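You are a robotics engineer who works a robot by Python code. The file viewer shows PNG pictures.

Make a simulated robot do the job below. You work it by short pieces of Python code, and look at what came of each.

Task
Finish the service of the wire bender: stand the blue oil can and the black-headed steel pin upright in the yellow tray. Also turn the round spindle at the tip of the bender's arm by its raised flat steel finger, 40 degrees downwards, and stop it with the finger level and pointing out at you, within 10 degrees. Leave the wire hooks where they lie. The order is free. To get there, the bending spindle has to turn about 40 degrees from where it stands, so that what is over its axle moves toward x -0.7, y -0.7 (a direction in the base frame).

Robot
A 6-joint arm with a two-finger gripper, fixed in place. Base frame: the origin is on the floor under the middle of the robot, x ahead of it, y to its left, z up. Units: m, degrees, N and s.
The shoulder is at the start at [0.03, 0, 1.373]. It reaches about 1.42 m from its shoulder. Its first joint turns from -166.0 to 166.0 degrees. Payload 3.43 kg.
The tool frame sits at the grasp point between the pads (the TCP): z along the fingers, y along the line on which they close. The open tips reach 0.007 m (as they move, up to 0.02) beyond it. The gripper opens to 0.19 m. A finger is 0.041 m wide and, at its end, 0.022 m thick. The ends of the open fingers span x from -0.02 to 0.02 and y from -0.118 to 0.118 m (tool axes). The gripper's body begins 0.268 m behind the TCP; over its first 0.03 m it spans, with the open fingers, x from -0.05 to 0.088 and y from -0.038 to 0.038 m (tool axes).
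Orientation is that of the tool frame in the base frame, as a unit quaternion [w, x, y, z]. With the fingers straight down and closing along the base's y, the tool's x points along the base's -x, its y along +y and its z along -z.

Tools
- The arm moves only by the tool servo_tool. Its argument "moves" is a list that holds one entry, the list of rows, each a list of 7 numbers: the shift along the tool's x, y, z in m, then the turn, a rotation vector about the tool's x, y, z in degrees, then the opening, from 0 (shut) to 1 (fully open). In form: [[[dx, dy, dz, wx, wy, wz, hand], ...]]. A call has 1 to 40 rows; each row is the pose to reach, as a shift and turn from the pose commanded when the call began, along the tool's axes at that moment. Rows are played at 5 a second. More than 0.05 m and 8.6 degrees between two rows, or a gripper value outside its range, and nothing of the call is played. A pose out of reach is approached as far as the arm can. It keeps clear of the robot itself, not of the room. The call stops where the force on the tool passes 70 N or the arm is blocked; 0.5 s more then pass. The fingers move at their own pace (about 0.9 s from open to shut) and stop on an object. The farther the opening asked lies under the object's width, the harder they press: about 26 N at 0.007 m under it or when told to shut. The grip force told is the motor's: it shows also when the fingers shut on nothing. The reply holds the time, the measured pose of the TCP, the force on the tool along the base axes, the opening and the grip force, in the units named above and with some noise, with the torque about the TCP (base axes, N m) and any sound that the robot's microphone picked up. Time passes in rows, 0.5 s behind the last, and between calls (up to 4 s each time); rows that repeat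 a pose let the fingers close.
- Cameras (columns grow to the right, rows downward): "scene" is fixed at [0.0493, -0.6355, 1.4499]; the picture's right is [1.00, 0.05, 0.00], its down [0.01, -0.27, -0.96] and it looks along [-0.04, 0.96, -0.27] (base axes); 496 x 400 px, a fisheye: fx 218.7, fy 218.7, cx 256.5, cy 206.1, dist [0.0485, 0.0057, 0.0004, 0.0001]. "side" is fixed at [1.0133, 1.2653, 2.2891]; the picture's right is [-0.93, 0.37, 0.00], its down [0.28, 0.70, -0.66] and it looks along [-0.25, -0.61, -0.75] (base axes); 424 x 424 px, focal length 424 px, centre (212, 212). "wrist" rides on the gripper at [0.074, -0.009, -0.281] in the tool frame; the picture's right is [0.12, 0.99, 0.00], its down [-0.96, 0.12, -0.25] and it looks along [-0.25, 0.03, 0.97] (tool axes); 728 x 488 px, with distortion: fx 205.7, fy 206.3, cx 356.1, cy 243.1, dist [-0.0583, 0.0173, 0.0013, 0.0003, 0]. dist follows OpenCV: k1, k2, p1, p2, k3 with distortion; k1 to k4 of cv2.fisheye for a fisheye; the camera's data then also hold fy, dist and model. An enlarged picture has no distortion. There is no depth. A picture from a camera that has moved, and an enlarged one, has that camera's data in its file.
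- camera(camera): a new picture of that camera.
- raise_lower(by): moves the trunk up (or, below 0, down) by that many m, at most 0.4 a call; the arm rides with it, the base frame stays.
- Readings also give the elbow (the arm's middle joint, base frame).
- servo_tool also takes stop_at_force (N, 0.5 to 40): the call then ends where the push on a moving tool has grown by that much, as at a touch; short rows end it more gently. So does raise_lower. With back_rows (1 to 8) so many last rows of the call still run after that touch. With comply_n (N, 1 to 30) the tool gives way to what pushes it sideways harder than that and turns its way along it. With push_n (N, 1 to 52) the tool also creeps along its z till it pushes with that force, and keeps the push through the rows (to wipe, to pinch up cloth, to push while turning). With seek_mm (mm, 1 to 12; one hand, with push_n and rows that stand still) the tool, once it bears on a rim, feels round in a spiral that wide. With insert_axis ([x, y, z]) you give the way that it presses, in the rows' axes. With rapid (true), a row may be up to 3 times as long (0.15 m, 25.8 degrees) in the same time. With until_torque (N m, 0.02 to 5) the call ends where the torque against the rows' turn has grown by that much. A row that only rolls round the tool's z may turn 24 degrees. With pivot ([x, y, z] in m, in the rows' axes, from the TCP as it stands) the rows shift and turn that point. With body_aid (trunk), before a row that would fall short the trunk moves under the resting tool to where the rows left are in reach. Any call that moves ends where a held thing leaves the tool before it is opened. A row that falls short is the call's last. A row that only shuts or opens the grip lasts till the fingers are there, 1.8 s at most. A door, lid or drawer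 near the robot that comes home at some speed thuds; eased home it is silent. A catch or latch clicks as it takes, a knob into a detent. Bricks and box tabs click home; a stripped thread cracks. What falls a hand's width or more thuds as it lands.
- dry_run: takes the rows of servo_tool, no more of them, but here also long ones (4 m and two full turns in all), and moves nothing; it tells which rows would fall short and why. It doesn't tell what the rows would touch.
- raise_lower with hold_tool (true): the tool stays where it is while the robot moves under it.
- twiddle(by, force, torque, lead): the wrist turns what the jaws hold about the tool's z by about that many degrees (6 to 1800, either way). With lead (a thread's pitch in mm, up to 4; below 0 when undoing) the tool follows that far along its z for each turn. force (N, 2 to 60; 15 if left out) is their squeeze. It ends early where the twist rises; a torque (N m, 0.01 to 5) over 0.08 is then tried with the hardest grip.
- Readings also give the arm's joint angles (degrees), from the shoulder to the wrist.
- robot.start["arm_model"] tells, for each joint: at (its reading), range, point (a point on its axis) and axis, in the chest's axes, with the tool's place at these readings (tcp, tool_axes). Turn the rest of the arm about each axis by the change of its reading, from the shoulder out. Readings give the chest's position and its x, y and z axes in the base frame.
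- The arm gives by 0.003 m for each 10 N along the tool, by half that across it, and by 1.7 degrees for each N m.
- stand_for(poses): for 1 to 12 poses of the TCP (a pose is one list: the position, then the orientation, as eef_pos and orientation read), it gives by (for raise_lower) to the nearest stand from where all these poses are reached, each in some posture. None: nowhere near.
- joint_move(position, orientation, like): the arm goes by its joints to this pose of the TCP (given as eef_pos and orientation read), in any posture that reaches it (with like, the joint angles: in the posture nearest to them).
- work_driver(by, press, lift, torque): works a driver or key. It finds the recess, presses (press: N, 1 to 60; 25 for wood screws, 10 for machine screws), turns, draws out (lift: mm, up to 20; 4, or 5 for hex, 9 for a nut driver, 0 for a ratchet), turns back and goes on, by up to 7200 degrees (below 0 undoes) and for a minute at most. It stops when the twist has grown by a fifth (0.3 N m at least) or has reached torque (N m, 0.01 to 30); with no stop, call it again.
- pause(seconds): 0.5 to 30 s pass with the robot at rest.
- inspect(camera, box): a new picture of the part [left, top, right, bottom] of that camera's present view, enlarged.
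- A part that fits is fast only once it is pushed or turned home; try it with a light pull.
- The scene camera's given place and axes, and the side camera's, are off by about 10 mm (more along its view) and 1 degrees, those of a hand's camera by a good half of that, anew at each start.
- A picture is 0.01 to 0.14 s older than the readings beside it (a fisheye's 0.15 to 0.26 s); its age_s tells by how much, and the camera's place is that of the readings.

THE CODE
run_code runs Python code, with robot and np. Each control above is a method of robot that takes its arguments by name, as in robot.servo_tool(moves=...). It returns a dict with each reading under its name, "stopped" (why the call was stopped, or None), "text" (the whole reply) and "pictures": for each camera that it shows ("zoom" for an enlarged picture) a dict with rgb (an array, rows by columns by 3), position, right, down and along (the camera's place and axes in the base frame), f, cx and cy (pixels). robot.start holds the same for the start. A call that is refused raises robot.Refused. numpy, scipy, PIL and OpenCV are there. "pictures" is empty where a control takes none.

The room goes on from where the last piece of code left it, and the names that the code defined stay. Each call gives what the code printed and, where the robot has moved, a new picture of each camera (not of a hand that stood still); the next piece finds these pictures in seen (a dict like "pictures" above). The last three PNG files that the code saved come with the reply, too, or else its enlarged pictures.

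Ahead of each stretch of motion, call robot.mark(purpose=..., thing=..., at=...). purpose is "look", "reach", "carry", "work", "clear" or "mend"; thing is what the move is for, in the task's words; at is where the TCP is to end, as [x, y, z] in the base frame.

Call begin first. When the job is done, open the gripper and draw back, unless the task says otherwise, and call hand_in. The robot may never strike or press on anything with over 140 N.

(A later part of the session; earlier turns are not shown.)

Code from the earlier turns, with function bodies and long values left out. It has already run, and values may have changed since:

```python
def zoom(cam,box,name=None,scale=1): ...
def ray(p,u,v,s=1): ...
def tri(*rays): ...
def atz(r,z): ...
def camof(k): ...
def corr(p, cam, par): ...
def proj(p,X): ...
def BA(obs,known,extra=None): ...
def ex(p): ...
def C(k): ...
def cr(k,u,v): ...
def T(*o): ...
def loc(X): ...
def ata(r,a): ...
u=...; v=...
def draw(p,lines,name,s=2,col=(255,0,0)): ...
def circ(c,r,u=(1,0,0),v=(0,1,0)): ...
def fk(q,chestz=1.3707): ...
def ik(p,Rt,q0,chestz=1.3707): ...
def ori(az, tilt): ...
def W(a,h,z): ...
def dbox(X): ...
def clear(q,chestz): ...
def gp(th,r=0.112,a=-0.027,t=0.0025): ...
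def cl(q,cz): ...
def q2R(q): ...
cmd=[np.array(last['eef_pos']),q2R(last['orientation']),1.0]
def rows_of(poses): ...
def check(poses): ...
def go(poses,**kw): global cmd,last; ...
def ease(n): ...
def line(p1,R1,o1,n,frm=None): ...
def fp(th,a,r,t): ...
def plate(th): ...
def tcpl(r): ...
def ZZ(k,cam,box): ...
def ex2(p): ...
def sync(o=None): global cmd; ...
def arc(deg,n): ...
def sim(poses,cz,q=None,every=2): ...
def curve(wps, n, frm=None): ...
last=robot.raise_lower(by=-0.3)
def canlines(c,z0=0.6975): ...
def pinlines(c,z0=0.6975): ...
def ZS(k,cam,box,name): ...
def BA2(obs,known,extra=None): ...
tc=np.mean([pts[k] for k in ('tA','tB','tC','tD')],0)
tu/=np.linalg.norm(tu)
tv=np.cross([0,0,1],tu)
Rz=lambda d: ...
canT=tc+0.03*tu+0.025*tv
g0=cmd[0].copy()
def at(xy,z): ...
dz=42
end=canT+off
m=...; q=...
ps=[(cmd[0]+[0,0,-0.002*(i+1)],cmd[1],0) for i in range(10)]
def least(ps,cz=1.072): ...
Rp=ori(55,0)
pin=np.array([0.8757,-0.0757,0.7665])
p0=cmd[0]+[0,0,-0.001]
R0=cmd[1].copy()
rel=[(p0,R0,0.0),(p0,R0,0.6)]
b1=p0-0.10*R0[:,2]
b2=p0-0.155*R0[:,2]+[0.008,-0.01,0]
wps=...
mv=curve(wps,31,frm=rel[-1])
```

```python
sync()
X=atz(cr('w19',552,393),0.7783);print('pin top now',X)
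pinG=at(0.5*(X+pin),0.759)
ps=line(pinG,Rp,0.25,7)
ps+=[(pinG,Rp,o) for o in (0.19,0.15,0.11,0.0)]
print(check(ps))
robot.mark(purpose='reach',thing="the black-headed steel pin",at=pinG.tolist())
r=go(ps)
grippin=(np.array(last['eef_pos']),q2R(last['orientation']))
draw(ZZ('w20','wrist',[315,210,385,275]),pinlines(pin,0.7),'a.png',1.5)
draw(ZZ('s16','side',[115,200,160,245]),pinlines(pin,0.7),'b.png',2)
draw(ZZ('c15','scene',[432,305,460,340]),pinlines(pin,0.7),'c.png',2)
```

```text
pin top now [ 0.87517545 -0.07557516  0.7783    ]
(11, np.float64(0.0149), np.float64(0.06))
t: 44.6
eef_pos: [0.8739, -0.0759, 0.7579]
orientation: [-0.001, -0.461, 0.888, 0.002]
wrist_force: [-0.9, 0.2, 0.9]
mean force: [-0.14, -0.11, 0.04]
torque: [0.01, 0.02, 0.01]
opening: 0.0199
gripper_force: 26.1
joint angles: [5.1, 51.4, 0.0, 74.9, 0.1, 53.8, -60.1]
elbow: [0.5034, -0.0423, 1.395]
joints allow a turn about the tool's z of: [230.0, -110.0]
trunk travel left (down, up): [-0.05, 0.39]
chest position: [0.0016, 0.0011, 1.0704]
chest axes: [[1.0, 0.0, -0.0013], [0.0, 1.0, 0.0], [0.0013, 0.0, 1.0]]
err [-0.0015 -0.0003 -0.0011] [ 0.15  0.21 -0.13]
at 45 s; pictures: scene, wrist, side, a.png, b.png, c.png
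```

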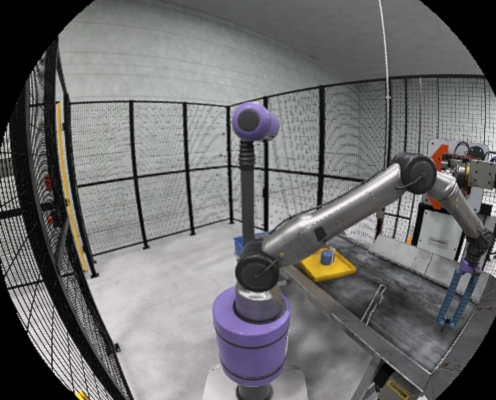

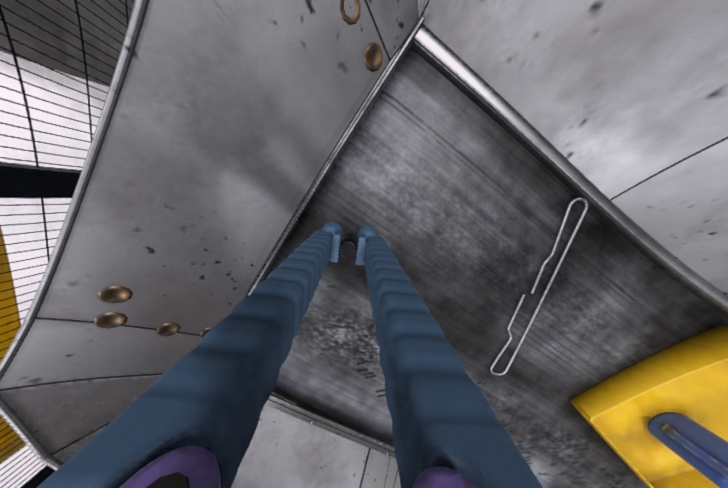

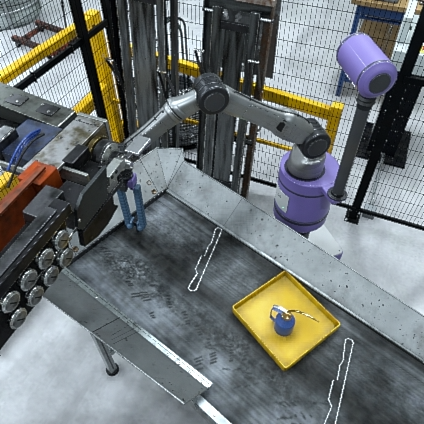

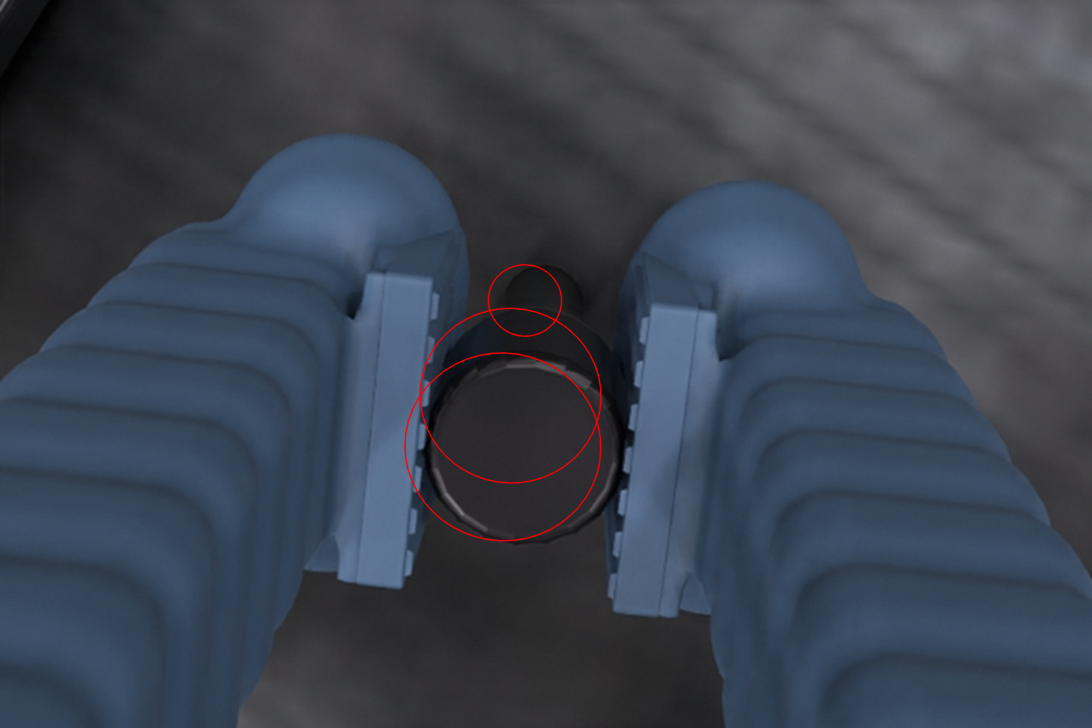

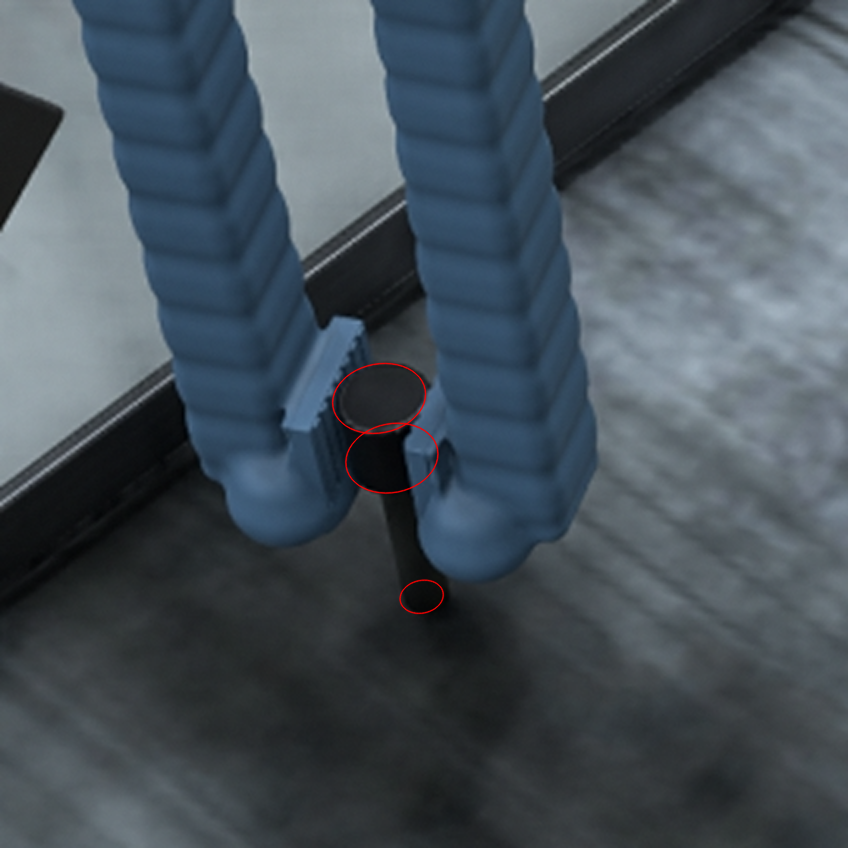

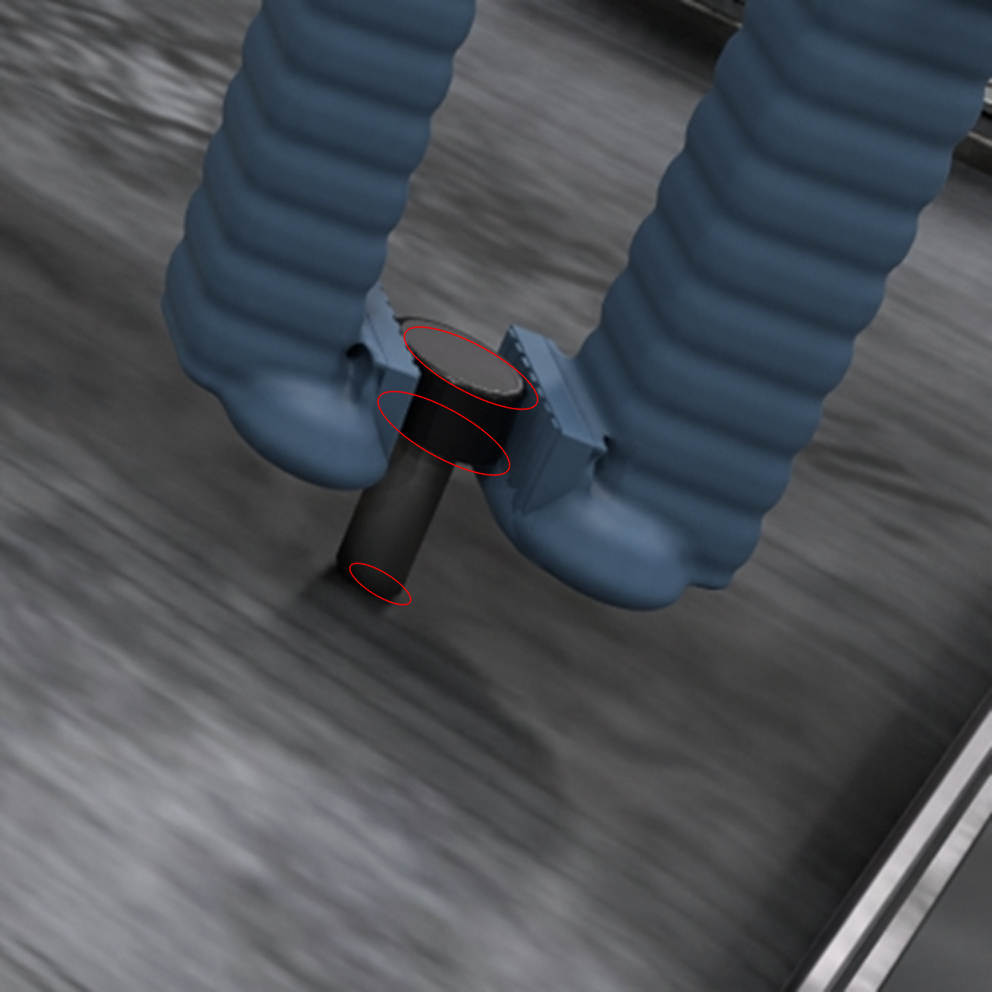

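```python
pinT=tc-0.06*tu-0.062*tv
g0=cmd[0].copy()
wps=[(g0+[-0.008,0.003,0.028],Rp,0),(np.array([0.79,-0.02,0.797]),Rp,0),(np.array([0.66,0.13,0.808]),Rp,0),(np.array([0.52,0.35,0.83]),Rp,0),(at(pinT+[0.03,-0.04,0],0.826),Rp,0),(at(pinT+[0.003,-0.004,0],0.80),Rp,0),(at(pinT,0.772),Rp,0)]
ps=curve(wps,30)
print(pinT,check(ps),least(ps));print(robot.dry_run(moves=[rows_of(ps)])['text'])
assert least(ps)[0]>0.15
robot.mark(purpose='carry',thing="the black-headed steel pin",at=at(pinT,0.762).tolist())
r=go(ps)
pp=np.array(last['eef_pos']);z0=0.7+pp[2]-grippin[0][2]
u,v=proj(C('sf'),pp-[0,0,0.02])
draw(ZZ('w21','wrist',[315,210,385,275]),pinlines(pp,z0),'a.png',1.5)
draw(ZZ('s17','side',[int(u-22),int(v-22),int(u+22),int(v+22)]),pinlines(pp,z0),'b.png',2)
draw(ZZ('c16','scene',[303,242,338,280]),pinlines(pp,z0),'c.png',2)
```

```text
[0.39500279 0.52434447 0.73819909] (30, np.float64(0.0347), np.float64(0.0)) (0.149, np.float64(34.20679066957285), array([-55.,  35.,   0., 111.,   0.,  34.,   0.]))
every row is in reach
Traceback (most recent call last):
  File "code32", line 7, in <module>
    assert least(ps)[0]>0.15
           ^^^^^^^^^^^^^^^^^
AssertionError
at 45 s; pictures: scene, wrist, side
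```

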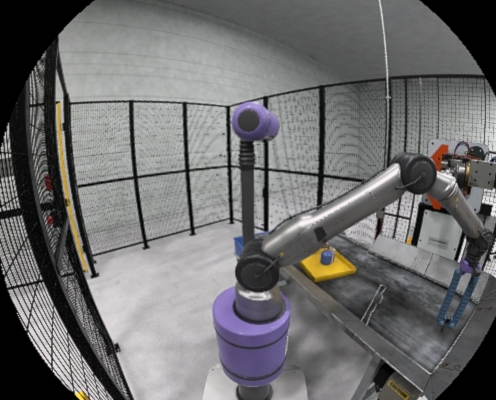

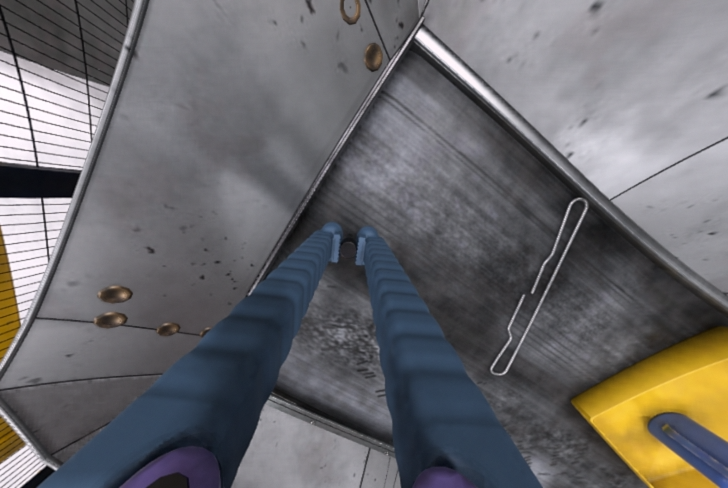

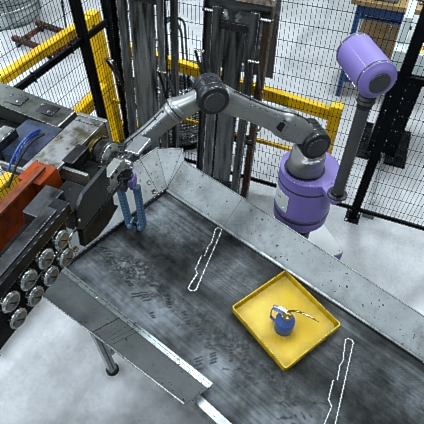

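```python
wps=[(g0+[-0.008,0.002,0.028],Rp,0),(np.array([0.77,-0.035,0.797]),Rp,0),(np.array([0.645,0.12,0.808]),Rp,0),(np.array([0.515,0.345,0.83]),Rp,0),(at(pinT+[0.03,-0.04,0],0.826),Rp,0),(at(pinT+[0.003,-0.004,0],0.80),Rp,0),(at(pinT,0.772),Rp,0)]
ps=curve(wps,30)
L=least(ps);print(pinT,check(ps),L)
assert L[0]>0.148
robot.mark(purpose='carry',thing="the black-headed steel pin",at=at(pinT,0.762).tolist())
r=go(ps)
pp=np.array(last['eef_pos']);z0=0.7+pp[2]-grippin[0][2]
u,v=proj(C('sf'),pp-[0,0,0.02])
draw(ZZ('w21','wrist',[315,210,385,275]),pinlines(pp,z0),'a.png',1.5)
draw(ZZ('s17','side',[int(u-22),int(v-22),int(u+22),int(v+22)]),pinlines(pp,z0),'b.png',2)
draw(ZZ('c16','scene',[303,242,338,280]),pinlines(pp,z0),'c.png',2)
```

```text
[0.39500279 0.52434447 0.73819909] (30, np.float64(0.0352), np.float64(0.0)) (0.167, np.float64(34.206790669363414), array([-55.,  35.,   0., 111.,   0.,  34.,   0.]))
t: 51.2
eef_pos: [0.3953, 0.5273, 0.771]
orientation: [-0.002, -0.461, 0.888, 0.002]
wrist_force: [1.4, -0.7, -0.8]
torque: [-0.03, -0.02, 0.03]
opening: 0.0199
gripper_force: 25.5
joint angles: [-55.1, 34.6, 0.0, 110.9, 0.4, 34.6, -0.1]
elbow: [0.2362, 0.2963, 1.5151]
joints allow a turn about the tool's z of: [170.0, -170.0]
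trunk travel left (down, up): [-0.05, 0.39]
chest position: [0.0012, -0.0007, 1.0719]
chest axes: [[1.0, 0.0, -0.0006], [0.0, 1.0, -0.0002], [0.0006, 0.0002, 1.0]]
err [ 0.0003  0.003  -0.001 ] [ 0.1   0.31 -0.13]
at 51 s; pictures: scene, wrist, side, a.png, b.png, c.png
```

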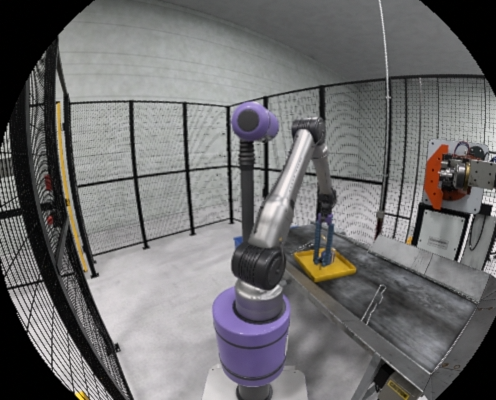

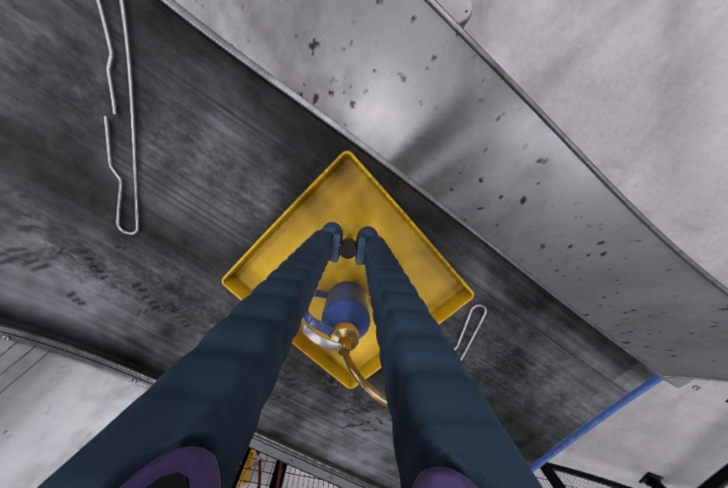

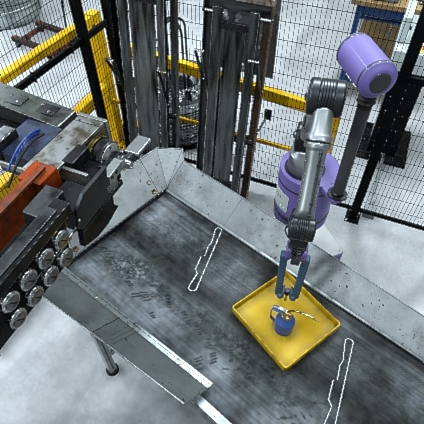

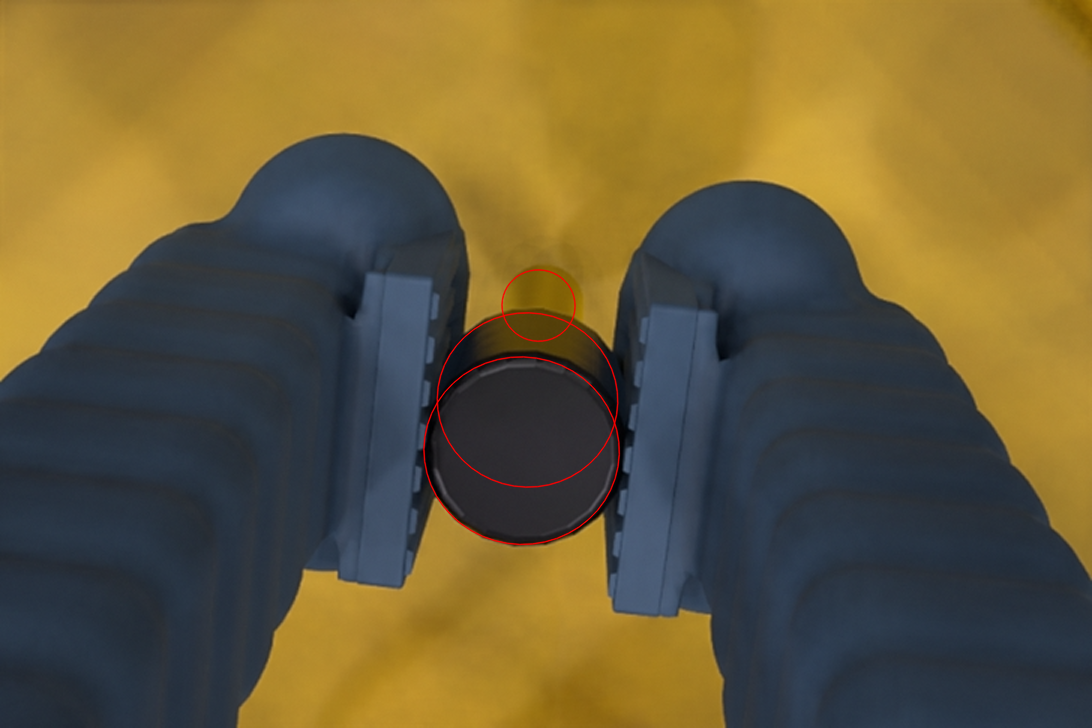

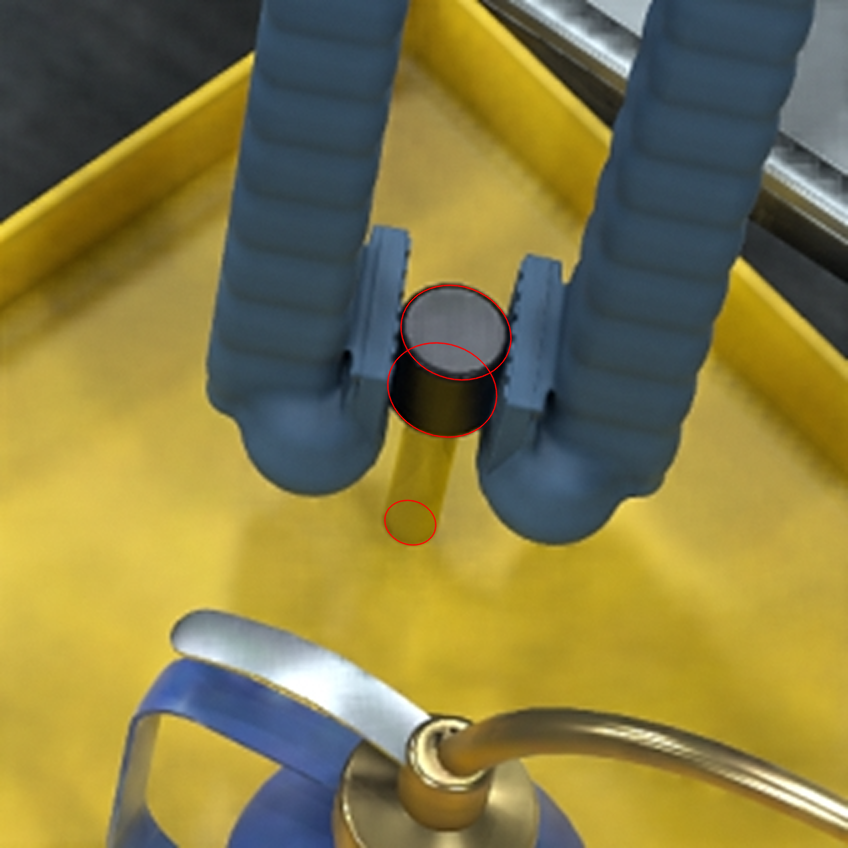

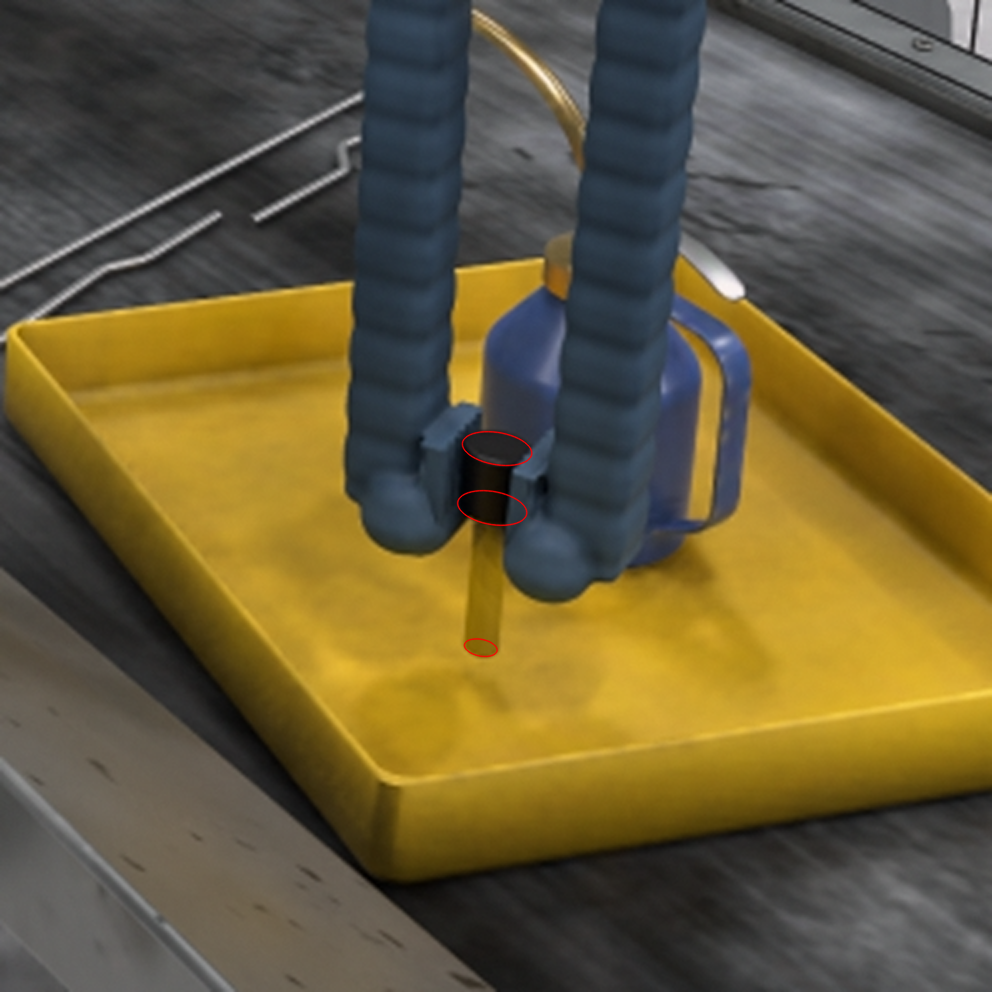

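```python
dzs=[0.002,0.004,0.0055]+[0.0055+0.001*(i+1) for i in range(9)]
ps=[(cmd[0]+[0,0,-d],cmd[1],0) for d in dzs]
robot.mark(purpose='carry',thing="the black-headed steel pin",at=at(pinT,0.762).tolist())
r=go(ps,stop_at_force=3)
pp=np.array(last['eef_pos']);z0=0.7+pp[2]-grippin[0][2];print(z0)
draw(ZZ('w22','wrist',[315,210,385,275]),pinlines(pp,z0),'a.png',1.5)
draw(ZZ('c17','scene',[303,242,338,280]),pinlines(pp,z0),'c.png',2)
```

```text
t: 53.8
eef_pos: [0.3955, 0.5262, 0.7619]
orientation: [-0.002, -0.461, 0.888, 0.001]
wrist_force: [0.1, -0.1, -1.6]
torque: [0.01, -0.01, 0.03]
opening: 0.0199
gripper_force: 25.6
joint angles: [-55.1, 35.4, 0.0, 111.2, 0.4, 33.5, -0.1]
elbow: [0.2415, 0.2972, 1.5115]
joints allow a turn about the tool's z of: [170.0, -170.0]
trunk travel left (down, up): [-0.05, 0.39]
chest position: [0.0011, -0.0008, 1.0719]
chest axes: [[1.0, 0.0, -0.0005], [0.0, 1.0, -0.0001], [0.0005, 0.0001, 1.0]]
stopped in row 10: the force on the tool changed by as much as was asked; the commanded pose now lies on the row's line, as far along as the tool got
err [0.0005 0.0019 0.0044] [-0.    0.26 -0.13]
0.704
at 54 s; pictures: scene, wrist, side, a.png, c.png
```

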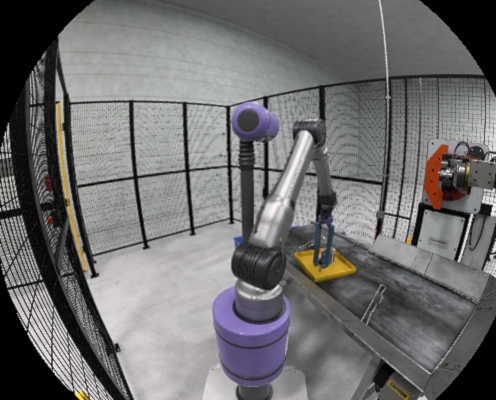

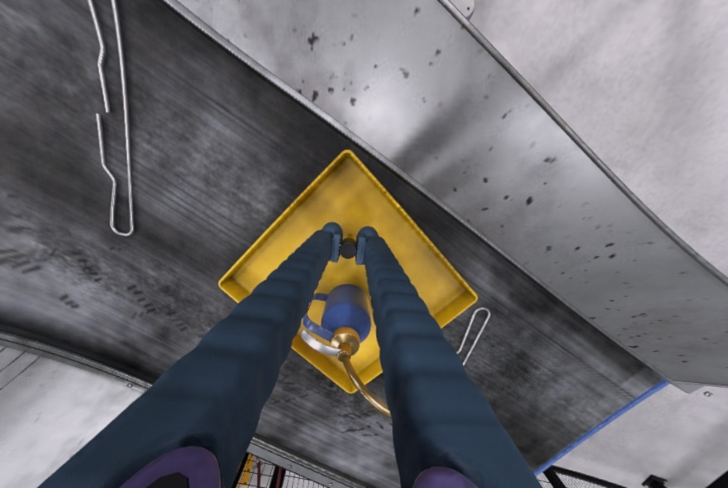

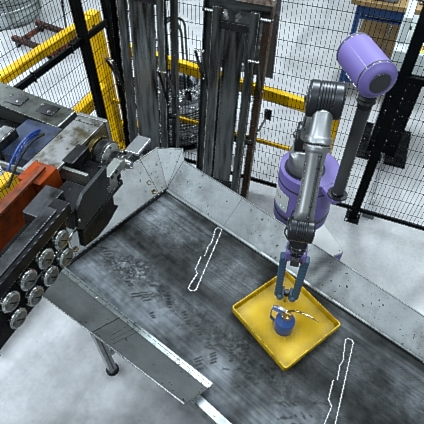

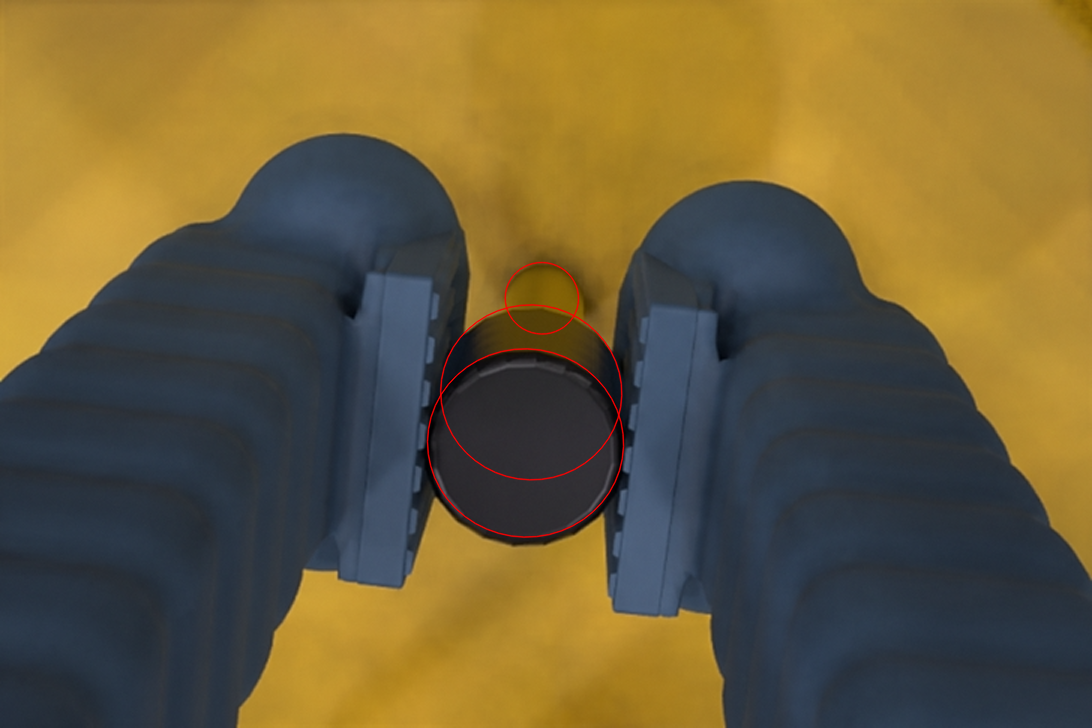

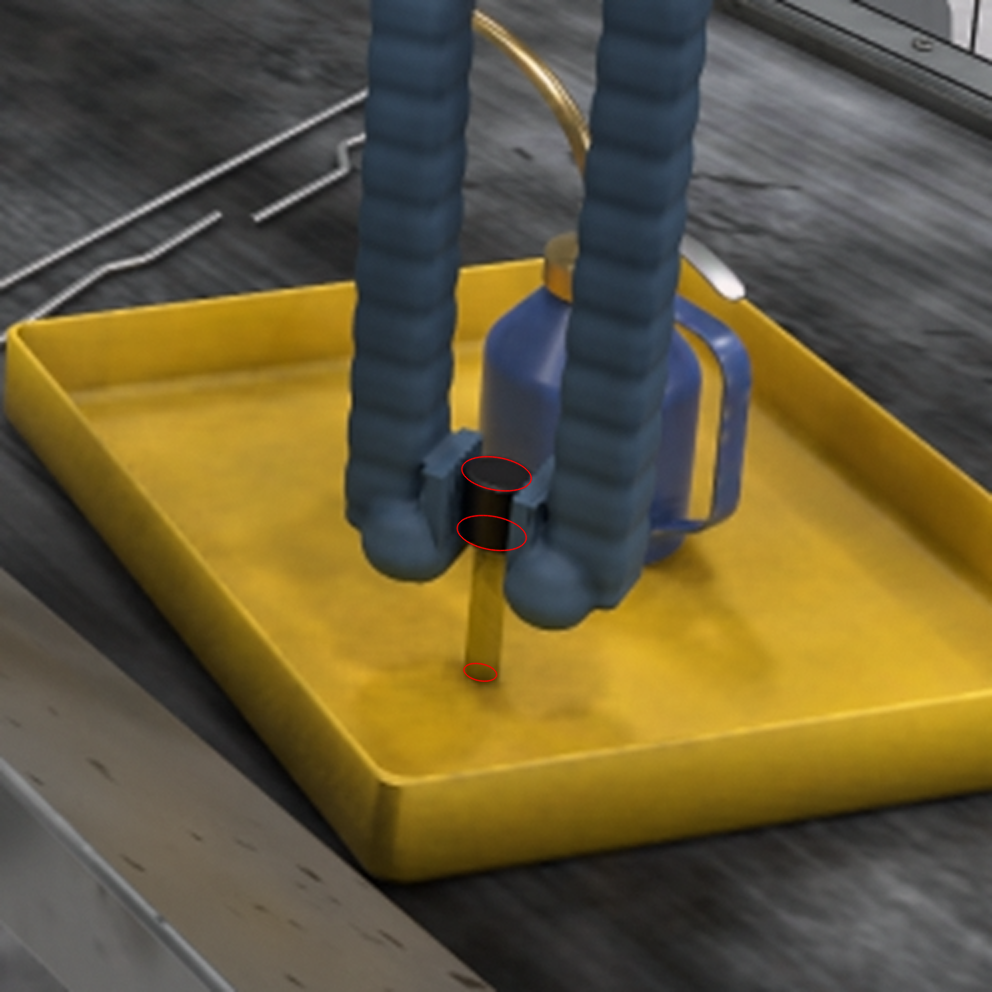

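```python
p0=cmd[0]+[0,0,-0.0005];R0=cmd[1].copy()
ps=[(p0,R0,o) for o in (0.0,0.085,0.11,0.135,0.18,0.26,0.34)]
top=p0+[-0.01,-0.03,0.22]
ps+=curve([(p0+[0,0,0.06],R0,0.36),(p0+[-0.002,-0.006,0.13],R0,0.6),(top,R0,1.0)],11,frm=ps[-1])
print(check(ps))
robot.mark(purpose='clear',thing="the black-headed steel pin",at=top.tolist())
r=go(ps)
draw(ZZ('s18','side',[225,250,350,375]),pinlines(pp,0.704)+canlines(canT,0.704),'a.png',2)
draw(ZZ('c18','scene',[290,235,360,290]),pinlines(pp,0.704),'b.png',2)
draw(ZZ('s19','side',[90,110,170,190]),plate(0),'c.png',2)
```

```text
(18, np.float64(0.0253), np.float64(0.0))
t: 58.2
eef_pos: [0.3857, 0.4988, 0.9794]
orientation: [0.0, -0.461, 0.887, -0.002]
wrist_force: [0.5, -0.3, -0.3]
torque: [-0.02, 0.0, -0.01]
opening: 0.1898
gripper_force: 0.1
joint angles: [-54.6, 19.1, 0.0, 104.6, -0.2, 56.3, -0.2]
elbow: [0.1616, 0.1869, 1.5978]
joints allow a turn about the tool's z of: [170.0, -170.0]
trunk travel left (down, up): [-0.05, 0.39]
chest position: [0.0011, -0.0006, 1.0719]
chest axes: [[1.0, 0.0, -0.0005], [0.0, 1.0, -0.0003], [0.0005, 0.0003, 1.0]]
err [ 0.0002  0.0026 -0.002 ] [-0.2  -0.36  0.05]
at 58 s; pictures: scene, wrist, side, a.png, b.png, c.png
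```

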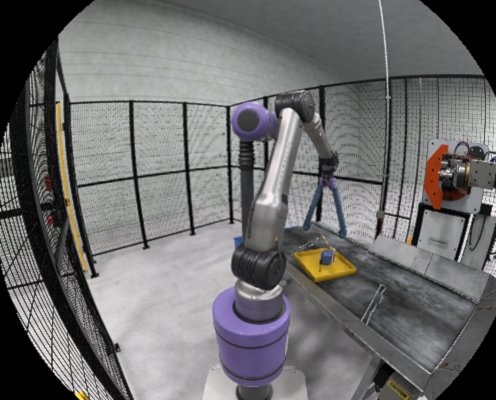

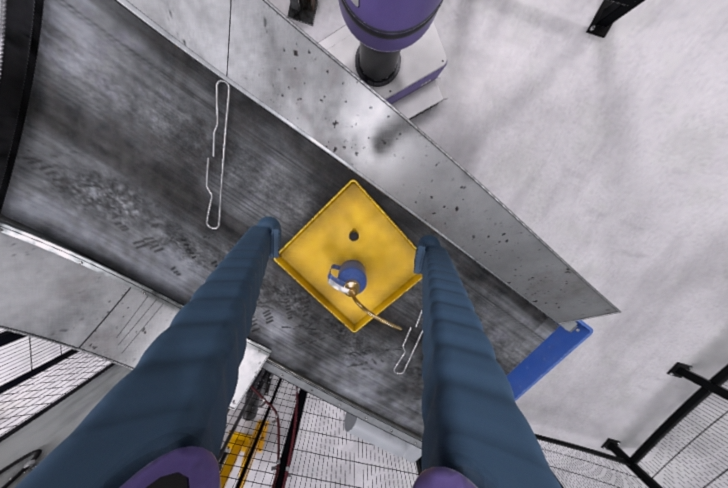

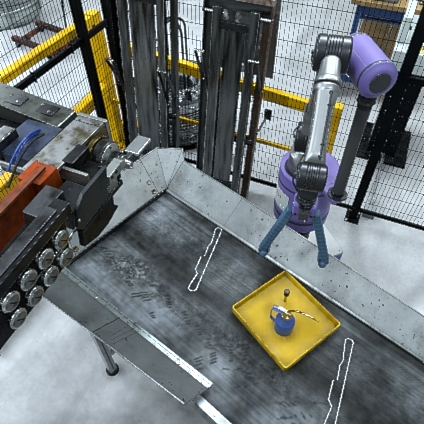

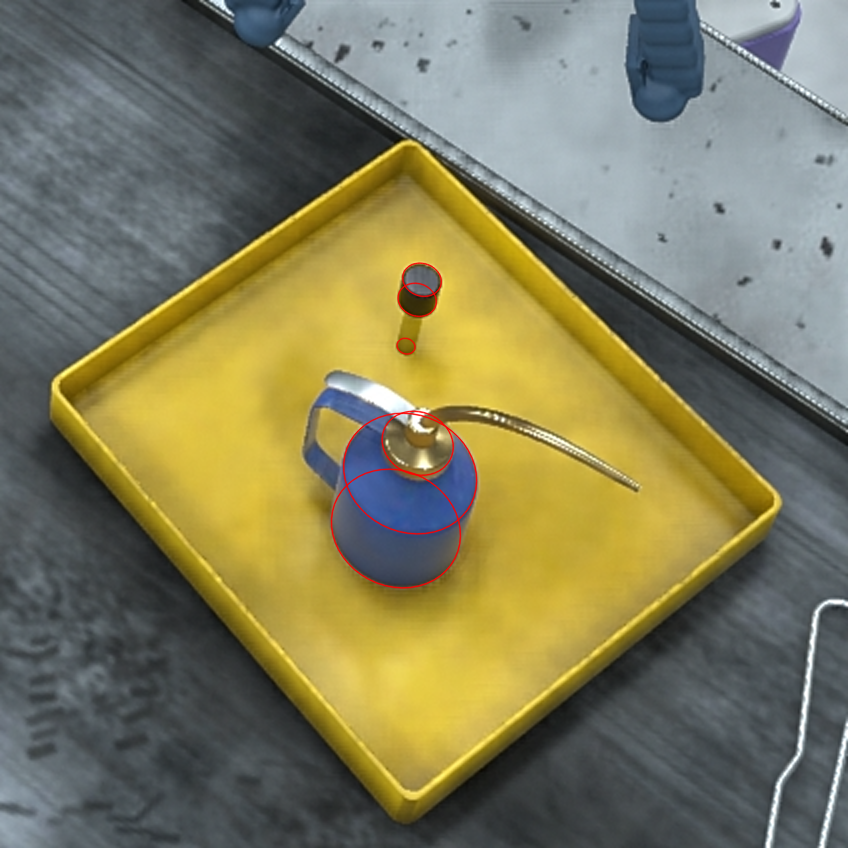

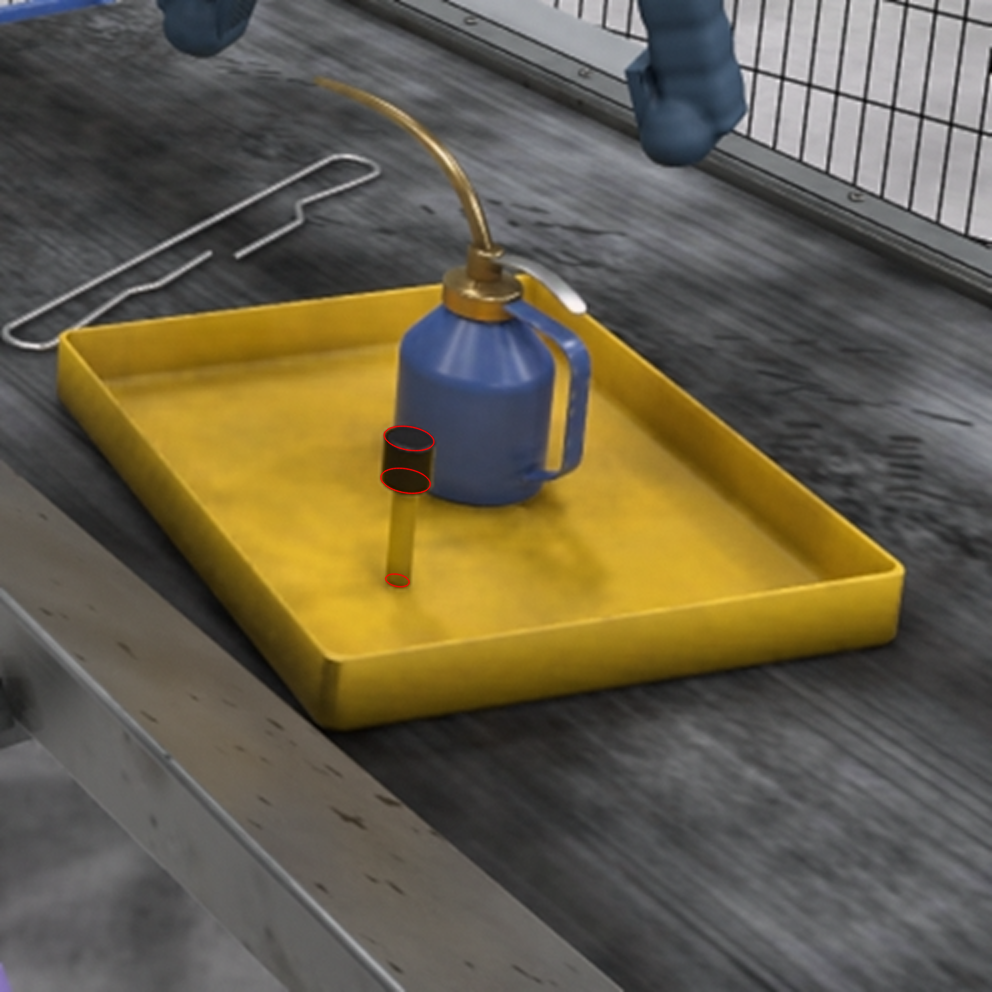

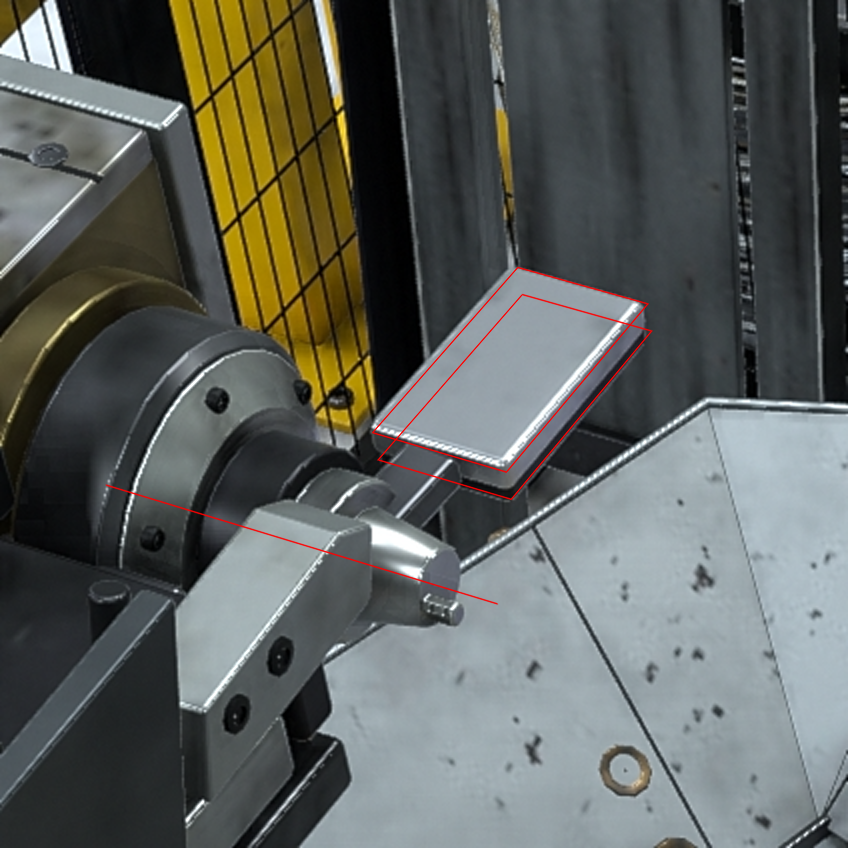

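Request:
hand_in()

```text
Handed in.
```

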